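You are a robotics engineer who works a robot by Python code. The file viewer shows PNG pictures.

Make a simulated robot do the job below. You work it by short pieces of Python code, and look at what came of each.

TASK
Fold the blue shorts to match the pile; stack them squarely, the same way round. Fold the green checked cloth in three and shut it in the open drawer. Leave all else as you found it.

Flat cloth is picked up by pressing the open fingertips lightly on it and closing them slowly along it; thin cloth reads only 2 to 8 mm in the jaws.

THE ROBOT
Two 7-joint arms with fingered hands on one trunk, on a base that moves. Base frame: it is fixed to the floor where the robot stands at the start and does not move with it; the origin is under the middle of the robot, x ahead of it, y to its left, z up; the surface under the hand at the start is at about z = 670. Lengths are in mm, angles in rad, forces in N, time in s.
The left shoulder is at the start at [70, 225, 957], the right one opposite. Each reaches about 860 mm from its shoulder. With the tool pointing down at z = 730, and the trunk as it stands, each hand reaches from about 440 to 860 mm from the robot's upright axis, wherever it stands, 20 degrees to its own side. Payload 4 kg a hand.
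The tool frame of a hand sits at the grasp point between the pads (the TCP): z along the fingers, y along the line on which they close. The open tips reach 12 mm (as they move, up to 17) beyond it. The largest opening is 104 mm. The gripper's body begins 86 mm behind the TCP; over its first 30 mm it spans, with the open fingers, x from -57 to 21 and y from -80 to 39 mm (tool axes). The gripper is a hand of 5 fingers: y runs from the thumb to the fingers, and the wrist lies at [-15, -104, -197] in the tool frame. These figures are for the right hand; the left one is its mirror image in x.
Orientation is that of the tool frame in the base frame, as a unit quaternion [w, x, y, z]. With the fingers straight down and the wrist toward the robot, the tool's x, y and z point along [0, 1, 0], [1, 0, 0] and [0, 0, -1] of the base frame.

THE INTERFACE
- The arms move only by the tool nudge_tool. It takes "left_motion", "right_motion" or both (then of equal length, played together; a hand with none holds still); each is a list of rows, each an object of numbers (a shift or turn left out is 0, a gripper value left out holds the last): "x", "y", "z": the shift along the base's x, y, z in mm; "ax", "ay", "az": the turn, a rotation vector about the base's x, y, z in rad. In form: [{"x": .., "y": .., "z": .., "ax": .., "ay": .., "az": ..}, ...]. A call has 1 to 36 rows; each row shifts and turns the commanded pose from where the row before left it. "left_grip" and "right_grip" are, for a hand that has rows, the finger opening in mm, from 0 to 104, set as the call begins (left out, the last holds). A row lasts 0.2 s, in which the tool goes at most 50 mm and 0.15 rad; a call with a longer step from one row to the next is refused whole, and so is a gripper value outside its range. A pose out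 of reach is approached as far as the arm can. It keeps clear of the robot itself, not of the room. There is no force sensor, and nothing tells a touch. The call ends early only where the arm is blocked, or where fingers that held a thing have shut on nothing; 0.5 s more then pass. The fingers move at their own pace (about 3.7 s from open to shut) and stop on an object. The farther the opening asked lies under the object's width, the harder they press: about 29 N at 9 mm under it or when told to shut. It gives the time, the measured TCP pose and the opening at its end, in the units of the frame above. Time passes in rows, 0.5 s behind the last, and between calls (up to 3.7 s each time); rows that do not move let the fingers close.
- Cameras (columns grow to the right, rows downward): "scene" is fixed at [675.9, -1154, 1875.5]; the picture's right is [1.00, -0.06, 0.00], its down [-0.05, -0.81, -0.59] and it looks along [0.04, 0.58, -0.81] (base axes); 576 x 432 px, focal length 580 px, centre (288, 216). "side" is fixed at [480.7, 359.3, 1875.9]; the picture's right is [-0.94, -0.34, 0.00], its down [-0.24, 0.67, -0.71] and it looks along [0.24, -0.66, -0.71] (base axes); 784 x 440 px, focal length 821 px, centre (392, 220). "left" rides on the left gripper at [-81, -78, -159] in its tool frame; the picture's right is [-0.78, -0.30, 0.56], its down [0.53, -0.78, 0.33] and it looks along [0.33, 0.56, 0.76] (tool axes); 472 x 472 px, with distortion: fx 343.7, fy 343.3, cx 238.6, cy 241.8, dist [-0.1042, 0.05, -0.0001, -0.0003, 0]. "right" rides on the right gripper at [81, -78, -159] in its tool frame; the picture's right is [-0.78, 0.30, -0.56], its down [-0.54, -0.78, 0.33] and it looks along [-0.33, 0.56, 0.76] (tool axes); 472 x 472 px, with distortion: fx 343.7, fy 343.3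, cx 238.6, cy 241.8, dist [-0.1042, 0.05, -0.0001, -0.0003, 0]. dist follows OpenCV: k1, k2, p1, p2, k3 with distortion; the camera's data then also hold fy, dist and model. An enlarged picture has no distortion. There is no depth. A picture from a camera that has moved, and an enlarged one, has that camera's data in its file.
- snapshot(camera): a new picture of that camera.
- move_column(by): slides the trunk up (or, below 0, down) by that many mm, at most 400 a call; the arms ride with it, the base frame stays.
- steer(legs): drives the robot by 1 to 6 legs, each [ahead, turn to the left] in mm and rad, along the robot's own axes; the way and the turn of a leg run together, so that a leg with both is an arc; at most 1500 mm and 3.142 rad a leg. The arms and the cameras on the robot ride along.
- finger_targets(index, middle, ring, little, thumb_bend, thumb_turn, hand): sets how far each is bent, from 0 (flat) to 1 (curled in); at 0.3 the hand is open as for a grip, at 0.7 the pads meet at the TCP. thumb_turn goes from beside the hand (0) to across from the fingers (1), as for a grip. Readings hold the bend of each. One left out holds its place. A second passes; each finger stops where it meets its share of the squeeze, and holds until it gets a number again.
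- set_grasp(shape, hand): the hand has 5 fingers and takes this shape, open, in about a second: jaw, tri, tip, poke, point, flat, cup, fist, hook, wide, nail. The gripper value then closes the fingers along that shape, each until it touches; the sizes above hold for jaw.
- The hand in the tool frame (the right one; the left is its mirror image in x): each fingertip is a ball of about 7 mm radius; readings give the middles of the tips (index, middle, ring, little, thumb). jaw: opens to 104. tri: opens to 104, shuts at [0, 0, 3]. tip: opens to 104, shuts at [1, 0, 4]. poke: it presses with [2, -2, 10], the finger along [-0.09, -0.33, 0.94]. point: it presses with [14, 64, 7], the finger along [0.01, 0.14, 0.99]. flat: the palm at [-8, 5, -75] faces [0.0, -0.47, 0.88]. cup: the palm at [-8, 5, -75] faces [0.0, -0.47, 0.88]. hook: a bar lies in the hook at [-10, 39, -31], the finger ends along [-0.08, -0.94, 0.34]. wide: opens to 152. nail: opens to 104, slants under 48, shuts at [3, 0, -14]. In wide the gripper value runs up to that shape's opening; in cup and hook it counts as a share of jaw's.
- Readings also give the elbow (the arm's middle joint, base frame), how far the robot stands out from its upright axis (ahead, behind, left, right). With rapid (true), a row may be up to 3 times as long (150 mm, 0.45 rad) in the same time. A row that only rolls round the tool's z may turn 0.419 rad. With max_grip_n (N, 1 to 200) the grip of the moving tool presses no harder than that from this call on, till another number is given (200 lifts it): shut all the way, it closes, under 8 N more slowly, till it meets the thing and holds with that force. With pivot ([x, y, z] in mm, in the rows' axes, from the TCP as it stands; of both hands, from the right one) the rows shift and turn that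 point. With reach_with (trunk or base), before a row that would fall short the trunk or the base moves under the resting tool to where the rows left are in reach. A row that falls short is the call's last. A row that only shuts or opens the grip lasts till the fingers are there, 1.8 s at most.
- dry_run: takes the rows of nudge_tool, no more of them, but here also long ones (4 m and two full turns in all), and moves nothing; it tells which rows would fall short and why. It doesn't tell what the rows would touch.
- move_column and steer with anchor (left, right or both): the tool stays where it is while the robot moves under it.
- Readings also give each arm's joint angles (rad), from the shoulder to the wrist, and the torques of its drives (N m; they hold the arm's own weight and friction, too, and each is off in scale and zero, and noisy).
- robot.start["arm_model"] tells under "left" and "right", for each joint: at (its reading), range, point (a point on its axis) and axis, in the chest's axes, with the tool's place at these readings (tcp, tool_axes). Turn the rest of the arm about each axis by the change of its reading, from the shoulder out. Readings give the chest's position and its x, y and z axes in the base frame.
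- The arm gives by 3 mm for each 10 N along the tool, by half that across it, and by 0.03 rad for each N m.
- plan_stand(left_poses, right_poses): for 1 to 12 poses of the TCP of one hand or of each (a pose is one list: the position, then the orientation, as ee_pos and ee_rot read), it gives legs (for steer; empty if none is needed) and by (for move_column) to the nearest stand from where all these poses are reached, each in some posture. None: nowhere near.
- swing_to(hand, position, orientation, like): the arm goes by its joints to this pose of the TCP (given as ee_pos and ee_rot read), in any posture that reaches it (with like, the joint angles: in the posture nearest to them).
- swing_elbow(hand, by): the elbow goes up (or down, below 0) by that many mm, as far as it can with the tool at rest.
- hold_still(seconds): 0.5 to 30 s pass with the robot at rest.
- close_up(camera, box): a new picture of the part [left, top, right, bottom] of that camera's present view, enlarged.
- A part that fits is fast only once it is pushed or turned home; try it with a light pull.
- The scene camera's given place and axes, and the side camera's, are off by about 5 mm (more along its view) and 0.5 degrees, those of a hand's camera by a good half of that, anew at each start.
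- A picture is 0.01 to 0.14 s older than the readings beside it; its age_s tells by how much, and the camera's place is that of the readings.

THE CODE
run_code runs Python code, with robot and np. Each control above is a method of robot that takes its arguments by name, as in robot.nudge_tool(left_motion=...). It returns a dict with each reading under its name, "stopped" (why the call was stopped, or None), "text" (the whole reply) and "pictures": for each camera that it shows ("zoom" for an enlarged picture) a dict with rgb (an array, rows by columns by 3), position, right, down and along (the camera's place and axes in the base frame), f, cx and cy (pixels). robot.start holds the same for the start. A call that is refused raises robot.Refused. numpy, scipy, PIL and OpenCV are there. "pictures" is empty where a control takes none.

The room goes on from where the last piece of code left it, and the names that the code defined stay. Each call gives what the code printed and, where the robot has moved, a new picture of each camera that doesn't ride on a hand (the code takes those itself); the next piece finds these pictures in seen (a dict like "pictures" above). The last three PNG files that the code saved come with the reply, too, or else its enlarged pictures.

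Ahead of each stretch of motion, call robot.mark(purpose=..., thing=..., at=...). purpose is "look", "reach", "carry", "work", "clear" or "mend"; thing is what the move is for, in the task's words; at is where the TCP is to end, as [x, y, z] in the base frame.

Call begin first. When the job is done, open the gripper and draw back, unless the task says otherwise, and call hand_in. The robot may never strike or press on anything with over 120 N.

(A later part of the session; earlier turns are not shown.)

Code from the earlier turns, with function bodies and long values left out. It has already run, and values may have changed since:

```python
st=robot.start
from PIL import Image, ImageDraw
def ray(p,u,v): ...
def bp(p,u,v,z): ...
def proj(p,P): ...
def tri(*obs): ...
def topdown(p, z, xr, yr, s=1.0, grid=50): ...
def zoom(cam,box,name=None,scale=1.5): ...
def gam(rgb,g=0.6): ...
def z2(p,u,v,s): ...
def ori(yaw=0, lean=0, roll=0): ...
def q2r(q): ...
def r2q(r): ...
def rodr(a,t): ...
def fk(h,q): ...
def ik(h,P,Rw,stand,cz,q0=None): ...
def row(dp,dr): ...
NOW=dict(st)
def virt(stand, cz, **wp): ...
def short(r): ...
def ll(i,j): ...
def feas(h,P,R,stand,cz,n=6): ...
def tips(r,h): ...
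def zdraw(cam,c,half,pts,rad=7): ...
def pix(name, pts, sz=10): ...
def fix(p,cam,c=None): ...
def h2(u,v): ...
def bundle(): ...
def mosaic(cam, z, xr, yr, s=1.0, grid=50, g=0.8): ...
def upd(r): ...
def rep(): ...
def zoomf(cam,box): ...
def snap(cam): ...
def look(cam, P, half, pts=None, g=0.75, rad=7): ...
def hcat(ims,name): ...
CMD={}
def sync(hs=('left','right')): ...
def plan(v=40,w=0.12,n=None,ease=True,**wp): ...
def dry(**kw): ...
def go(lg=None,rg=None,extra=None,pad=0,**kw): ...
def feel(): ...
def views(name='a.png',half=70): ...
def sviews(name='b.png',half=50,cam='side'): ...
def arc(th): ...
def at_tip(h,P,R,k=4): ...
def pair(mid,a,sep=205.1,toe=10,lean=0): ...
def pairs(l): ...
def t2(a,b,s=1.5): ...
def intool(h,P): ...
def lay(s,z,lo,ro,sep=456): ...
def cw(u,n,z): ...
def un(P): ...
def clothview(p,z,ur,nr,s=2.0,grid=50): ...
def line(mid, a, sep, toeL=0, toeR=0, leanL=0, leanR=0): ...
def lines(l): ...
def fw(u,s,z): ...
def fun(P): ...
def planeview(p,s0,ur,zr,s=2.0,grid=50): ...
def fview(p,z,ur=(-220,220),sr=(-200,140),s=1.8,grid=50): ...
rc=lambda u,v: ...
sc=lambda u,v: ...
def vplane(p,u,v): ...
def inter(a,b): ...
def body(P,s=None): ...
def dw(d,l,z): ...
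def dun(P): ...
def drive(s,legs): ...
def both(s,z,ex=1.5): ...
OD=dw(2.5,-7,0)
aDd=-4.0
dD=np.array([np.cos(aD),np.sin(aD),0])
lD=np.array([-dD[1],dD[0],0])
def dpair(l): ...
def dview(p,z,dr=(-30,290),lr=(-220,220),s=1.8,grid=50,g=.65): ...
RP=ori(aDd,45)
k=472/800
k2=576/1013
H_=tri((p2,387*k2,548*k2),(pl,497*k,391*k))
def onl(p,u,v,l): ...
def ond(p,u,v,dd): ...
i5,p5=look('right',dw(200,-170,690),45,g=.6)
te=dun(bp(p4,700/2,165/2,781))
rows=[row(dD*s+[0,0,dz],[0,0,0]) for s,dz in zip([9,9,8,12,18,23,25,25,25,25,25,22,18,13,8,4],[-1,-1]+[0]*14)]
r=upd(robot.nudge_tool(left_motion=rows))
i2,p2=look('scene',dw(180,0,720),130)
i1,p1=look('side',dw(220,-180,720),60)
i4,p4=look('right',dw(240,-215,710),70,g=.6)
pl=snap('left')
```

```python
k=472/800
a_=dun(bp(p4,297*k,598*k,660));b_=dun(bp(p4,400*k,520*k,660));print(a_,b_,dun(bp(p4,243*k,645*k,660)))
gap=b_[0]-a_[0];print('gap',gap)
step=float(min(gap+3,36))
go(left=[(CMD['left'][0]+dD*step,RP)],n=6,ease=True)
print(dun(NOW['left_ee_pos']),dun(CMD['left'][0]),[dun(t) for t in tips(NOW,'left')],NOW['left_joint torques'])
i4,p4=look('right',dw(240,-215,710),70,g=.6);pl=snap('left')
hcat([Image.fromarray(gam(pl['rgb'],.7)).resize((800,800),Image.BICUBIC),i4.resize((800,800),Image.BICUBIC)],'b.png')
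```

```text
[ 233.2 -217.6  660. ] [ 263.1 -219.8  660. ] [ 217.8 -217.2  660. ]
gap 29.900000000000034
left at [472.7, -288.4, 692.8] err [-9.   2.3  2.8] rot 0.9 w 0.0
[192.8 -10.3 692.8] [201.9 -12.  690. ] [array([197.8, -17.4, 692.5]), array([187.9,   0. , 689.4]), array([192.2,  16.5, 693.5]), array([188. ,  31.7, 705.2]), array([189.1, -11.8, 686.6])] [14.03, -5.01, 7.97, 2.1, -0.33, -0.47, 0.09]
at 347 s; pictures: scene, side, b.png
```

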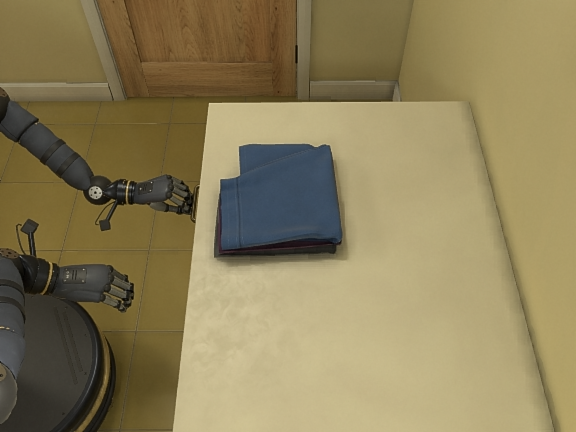

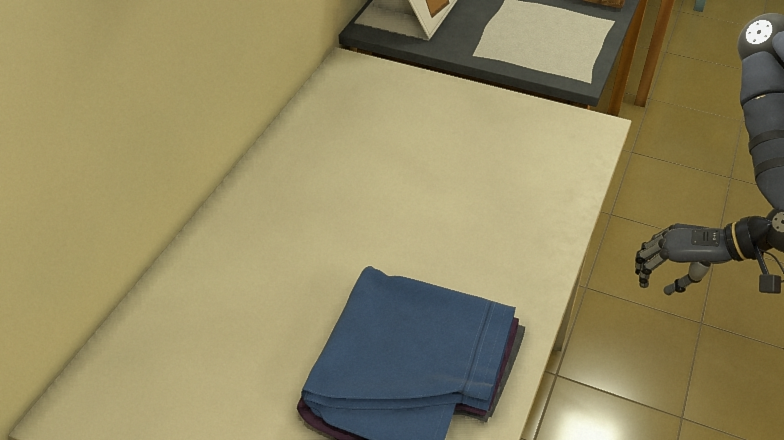

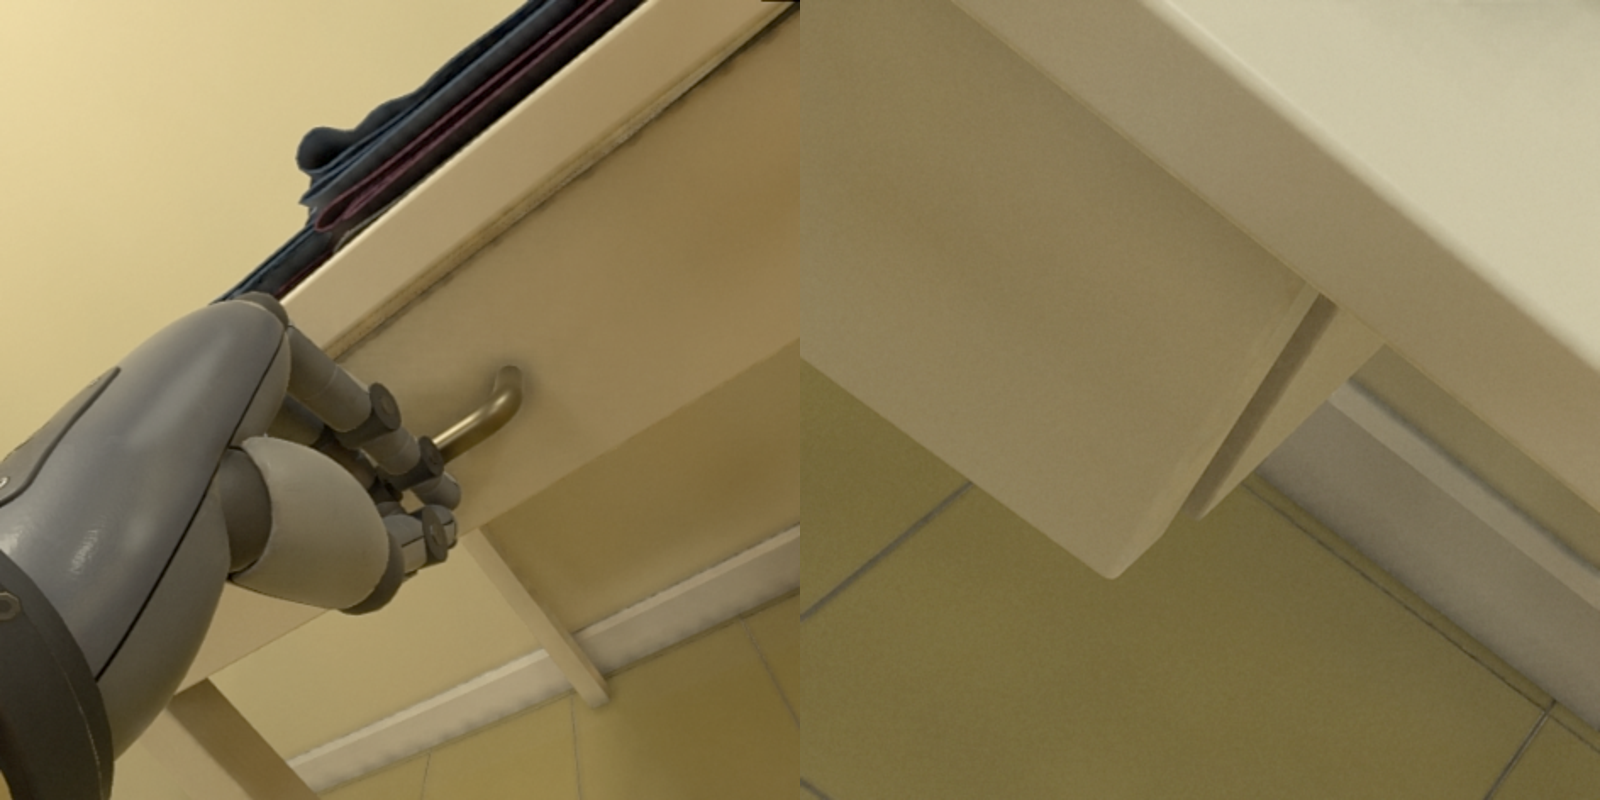

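```python
print('outer corner',dun(bp(p4,312*k,580*k,660)),'inner',dun(bp(p4,365*k,535*k,660)),'housing',dun(bp(p4,400*k,520*k,660)))
print('cam',dun(p4['position']))
i5,p5=look('right',dw(255,-218,680),25,g=.6);i5=i5.resize((944,944),Image.BICUBIC)
a=np.asarray(i5).astype(float);a=np.clip((a-a.mean((0,1)))*2.5+140,0,255).astype('uint8')
i1,p1=look('side',dw(240,-200,690),40)
hcat([Image.fromarray(a),i1],'a.png')
```

```text
outer corner [ 238.6 -217.1  660. ] inner [ 254.8 -217.5  660. ] housing [ 263.2 -219.9  660. ]
cam [ -21.4 -268.1  975.3]
at 347 s; pictures: a.png
```

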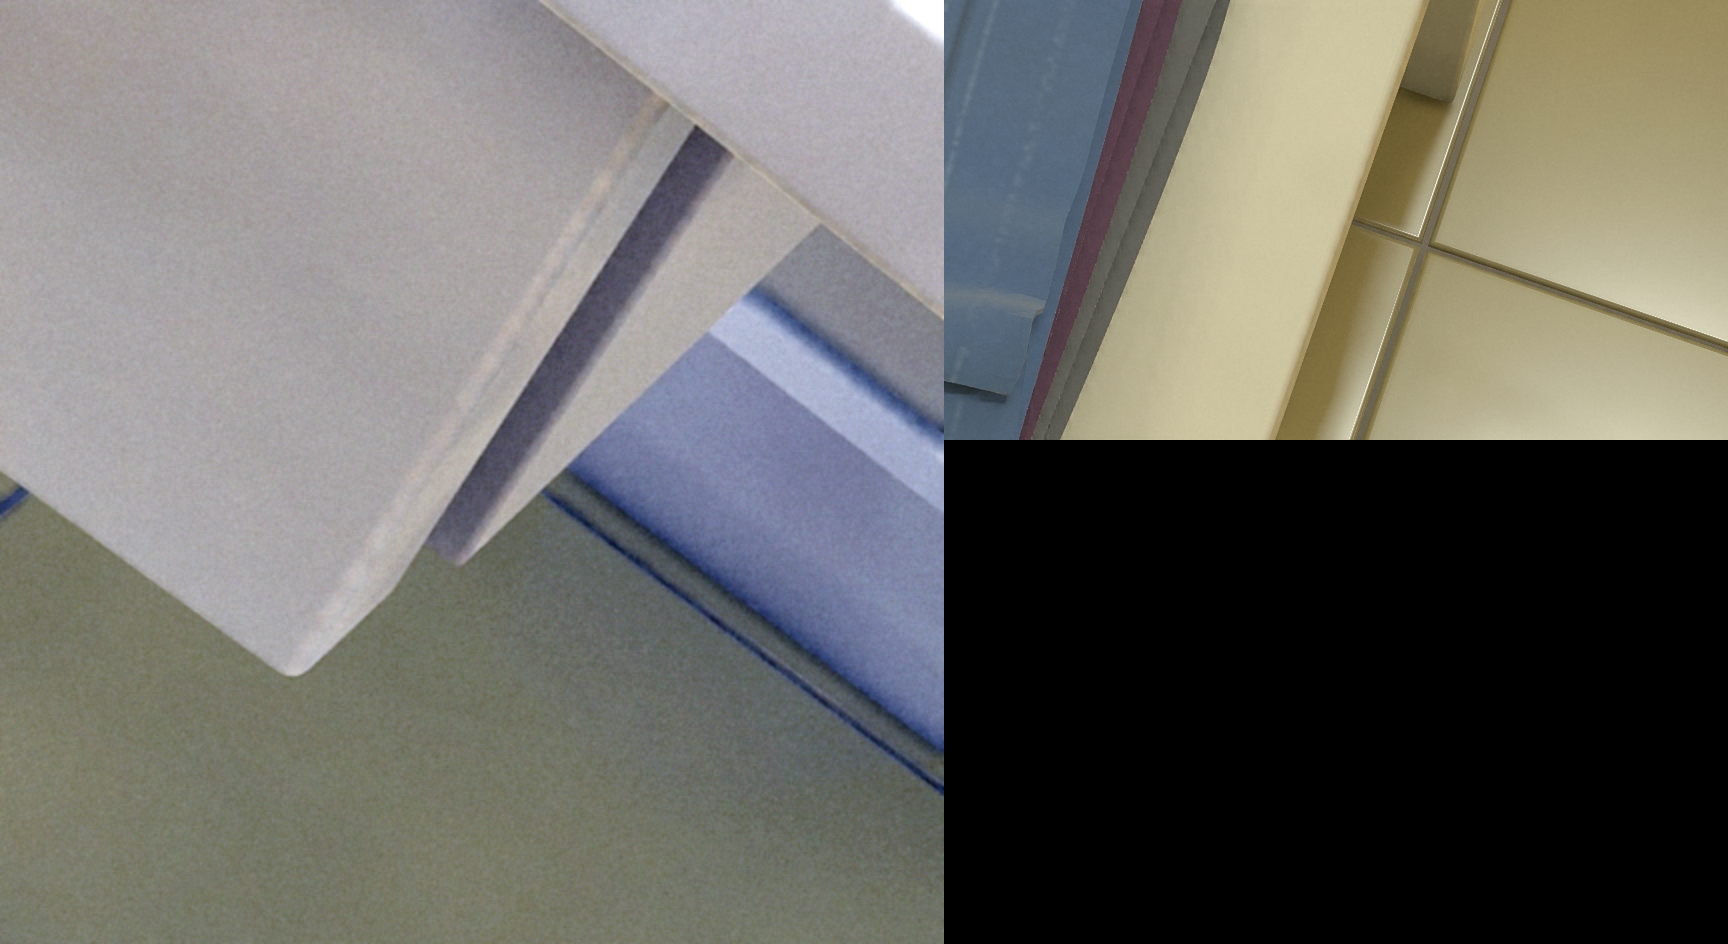

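```python
before=np.asarray(i5).copy()
go(left=[(CMD['left'][0]+dD*4,RP)],n=2,ease=False)
print(dun(NOW['left_ee_pos']),dun(CMD['left'][0]),[dun(t) for t in tips(NOW,'left')])
i6,p6=look('right',dw(255,-218,680),25,g=.6);i6=i6.resize((944,944),Image.BICUBIC)
def st_(im):
    a=np.asarray(im).astype(float);return Image.fromarray(np.clip((a-a.mean((0,1)))*2.5+140,0,255).astype('uint8'))
hcat([st_(before),st_(i6)],'a.png')
```

```text
left at [474.4, -289.2, 693.5] err [-11.2   1.8   3.5] rot 1.1 w 0.5
[194.6 -11.  693.5] [205.9 -12.  690. ] [array([197.7, -17.1, 691.8]), array([187.8,  -1. , 690.5]), array([192.7,  16. , 694. ]), array([189.6,  31. , 706. ]), array([189.7, -12.3, 686.3])]
at 348 s; pictures: scene, side, a.png
```

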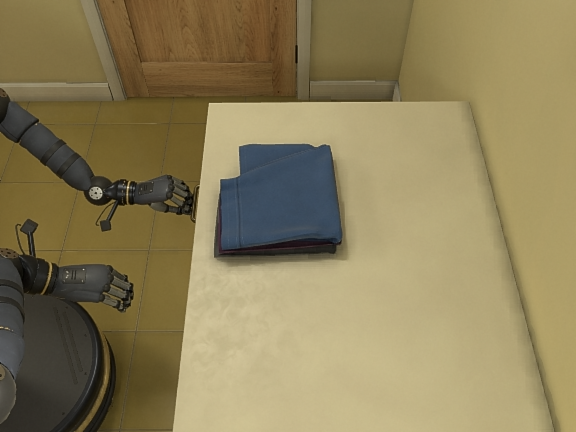

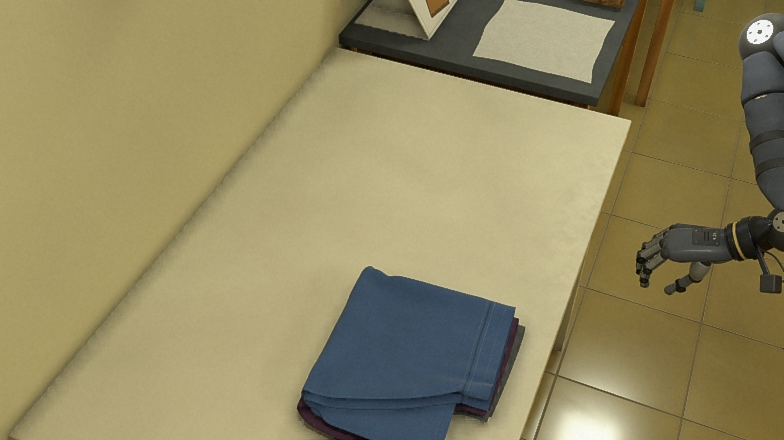

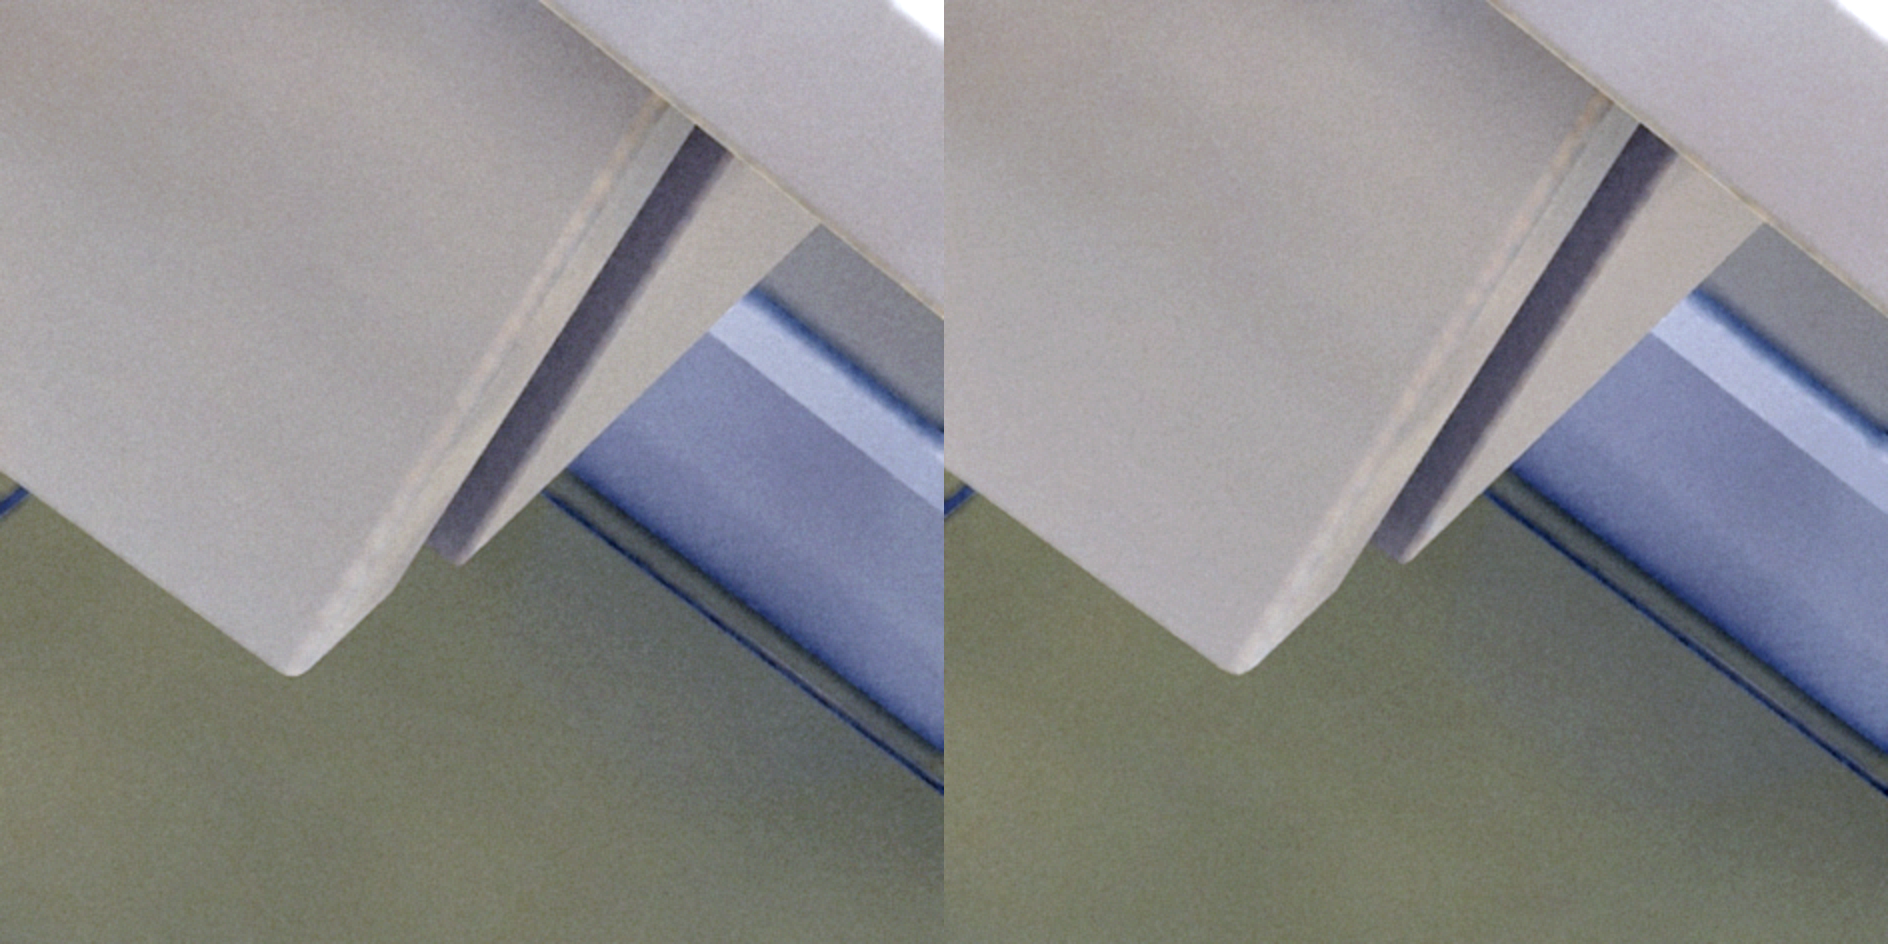

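```python
robot.mark(purpose='clear',thing='drawer',at=[float(v) for v in dw(40,70,820)])
pR=CMD['right'][0];RRp=CMD['right'][1]
go(left=[(dw(135,-12,690),RP)],n=4,ease=False)
kw=dict(left=[(dw(85,15,735),ori(aDd,38)),(dw(40,70,820),ori(aDd,25))],right=[(pR-dD*8,RRp),(pR-dD*16+[0,0,-6],RRp)],v=22)
if dry(**kw): go(lg=80,rg=80,**kw)
rep()
i7,p7=look('right',dw(255,-218,680),25,g=.6)
print('panel corner check');
i2,p2=look('scene',(690,-330,820),230);i1,p1=look('side',(690,-380,820),150)
hcat([i2.resize((1013,760),Image.BICUBIC),i1],'a.png')
pl=snap('left');pr=snap('right')
hcat([Image.fromarray(gam(pl['rgb'],.7)).resize((800,800),Image.BICUBIC),Image.fromarray(gam(pr['rgb'],.7)).resize((800,800),Image.BICUBIC)],'b.png')
hcat([st_(before),st_(i7.resize((944,944),Image.BICUBIC))],'c.png')
```

```text
left at [415.6, -286.1, 690.2] err [ 0.7 -0.1  0.2] rot 0.1 w 0.3
dry 10 rows: every row is in reach
left at [325.8, -198.0, 819.2] err [-0.1 -0.4 -0.8] rot 0.3 w 79.4
right at [347.9, -600.9, 835.9] err [ 0.1 -0.8 -0.1] rot 0.3 w 78.7
t 351.6 base [-108.2, -500.4, 0.393] chest [-105.9, -501.2, 1185.8]
left [325.8, -198.0, 819.2] [0.159, 0.715, 0.664, 0.147] w 79.4 q [0.997, 0.916, -1.686, 2.021, -0.225, -0.71, 1.524] elbow [-57.0, 33.0, 1066.0]
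right [347.9, -600.9, 835.9] [0.091, 0.677, 0.724, 0.095] w 78.7 q [1.218, 1.127, -2.124, 2.478, -0.105, -1.583, 2.037] elbow [289.0, -895.0, 1122.0]
panel corner check
at 352 s; pictures: scene, side, a.png, b.png, c.png
```

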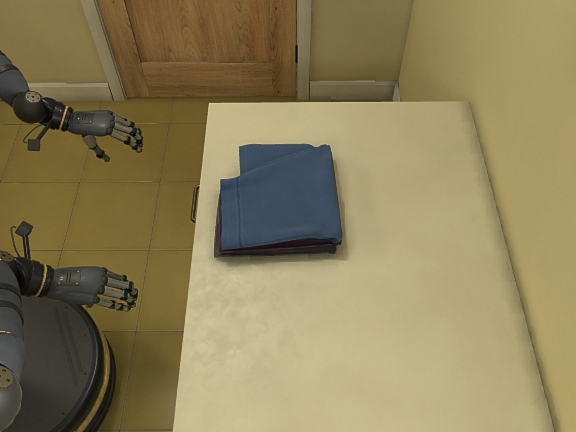

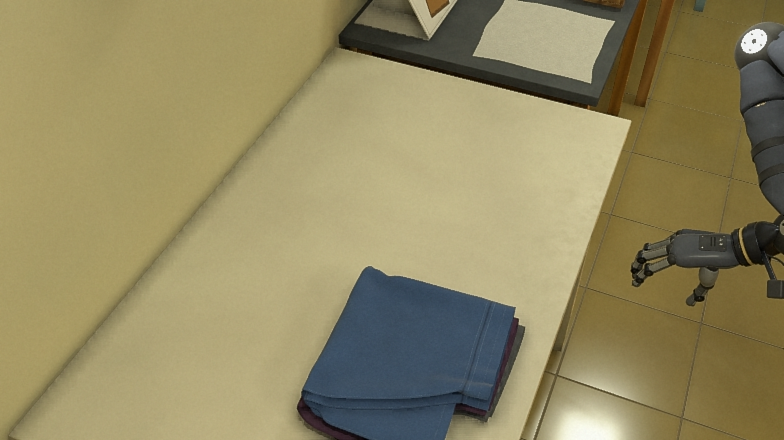

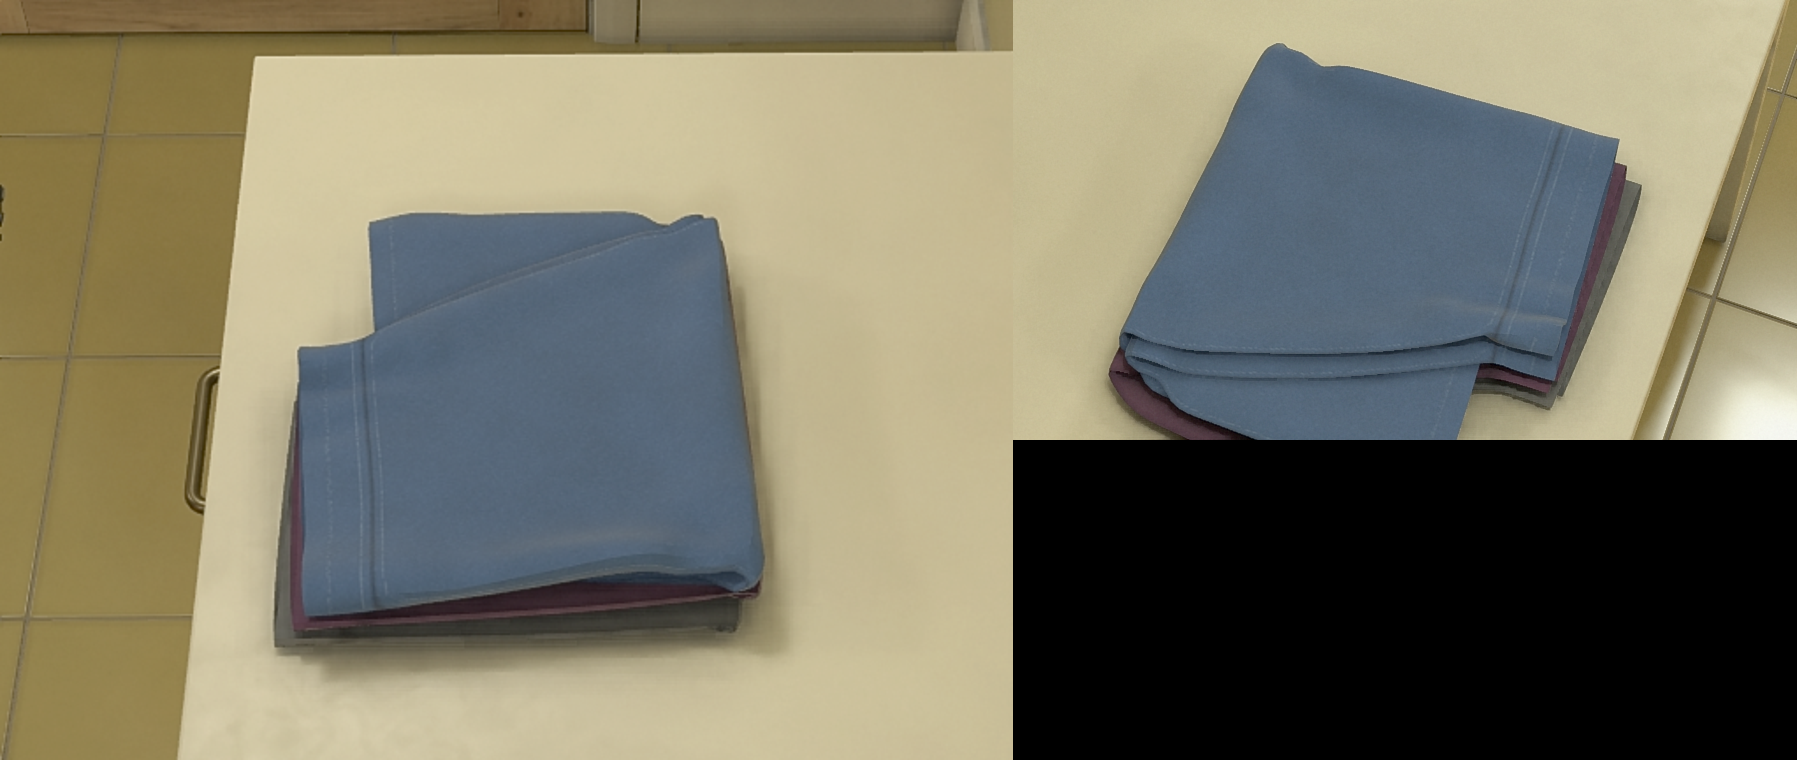

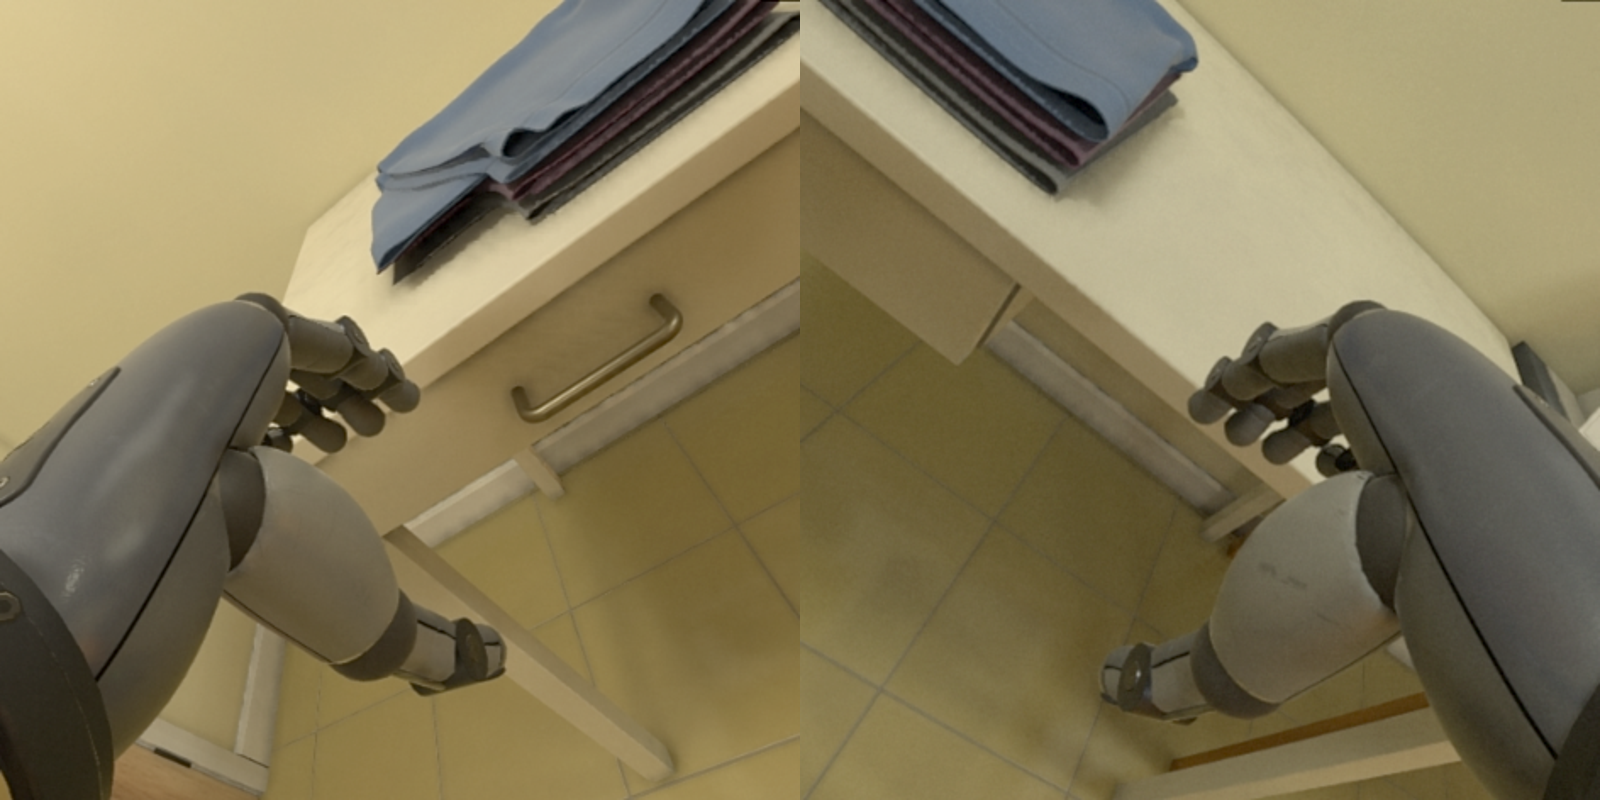

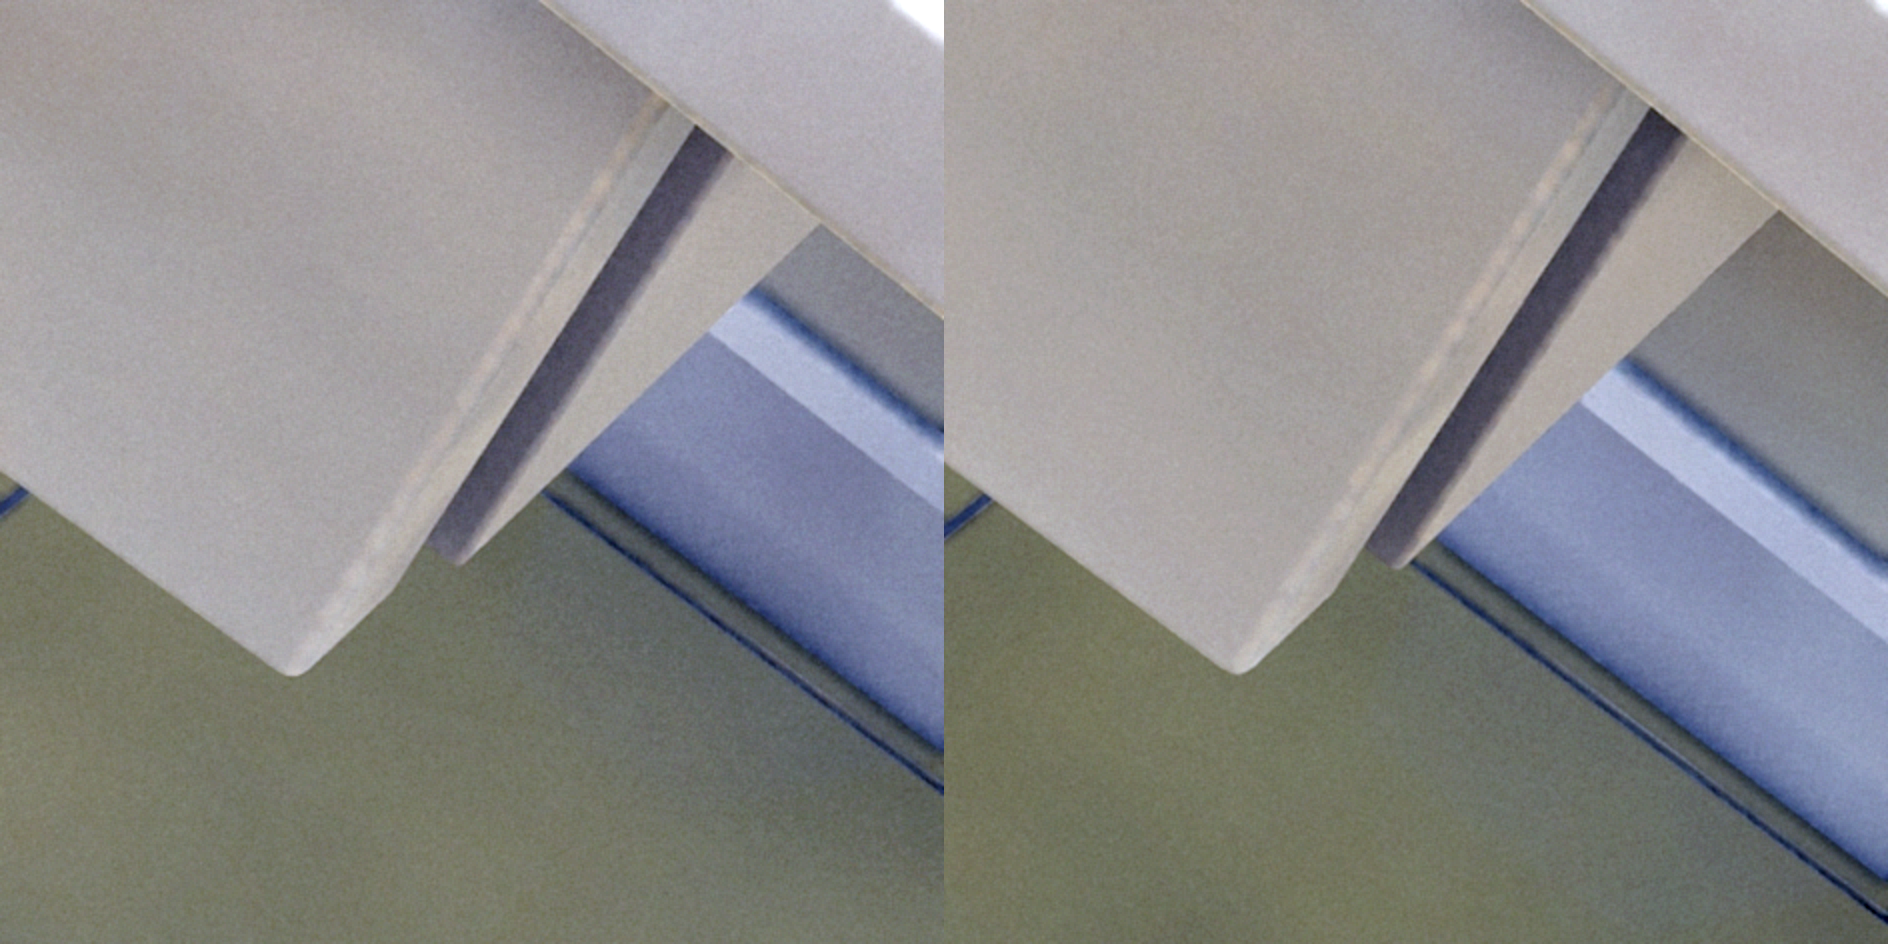

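```python
ims=[]
for cam in ('side','scene'):
    a=Image.fromarray(st['pictures'][cam]['rgb']);b=Image.fromarray(robot.snapshot(camera=cam)['pictures'][cam]['rgb'])
    hcat([a,b],cam+'_cmp.png')
```

```text
at 352 s; pictures: side_cmp.png, scene_cmp.png
```

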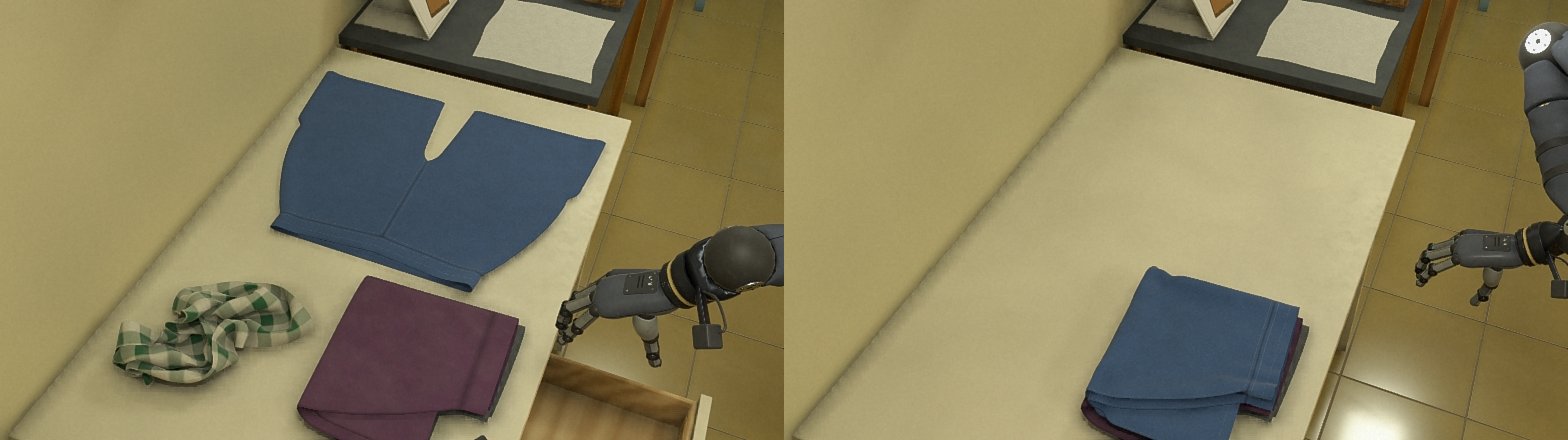

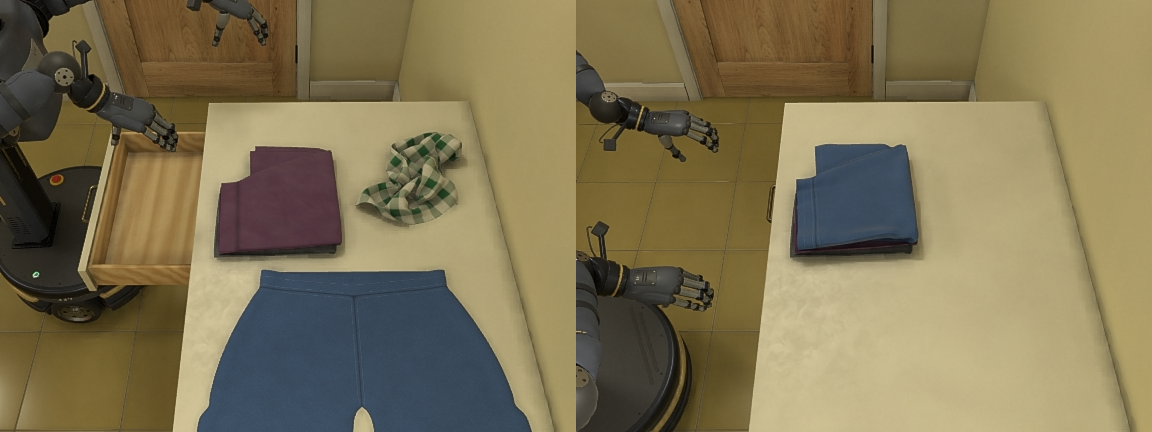

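Request:
hand_in()

```text
Handed in.
```

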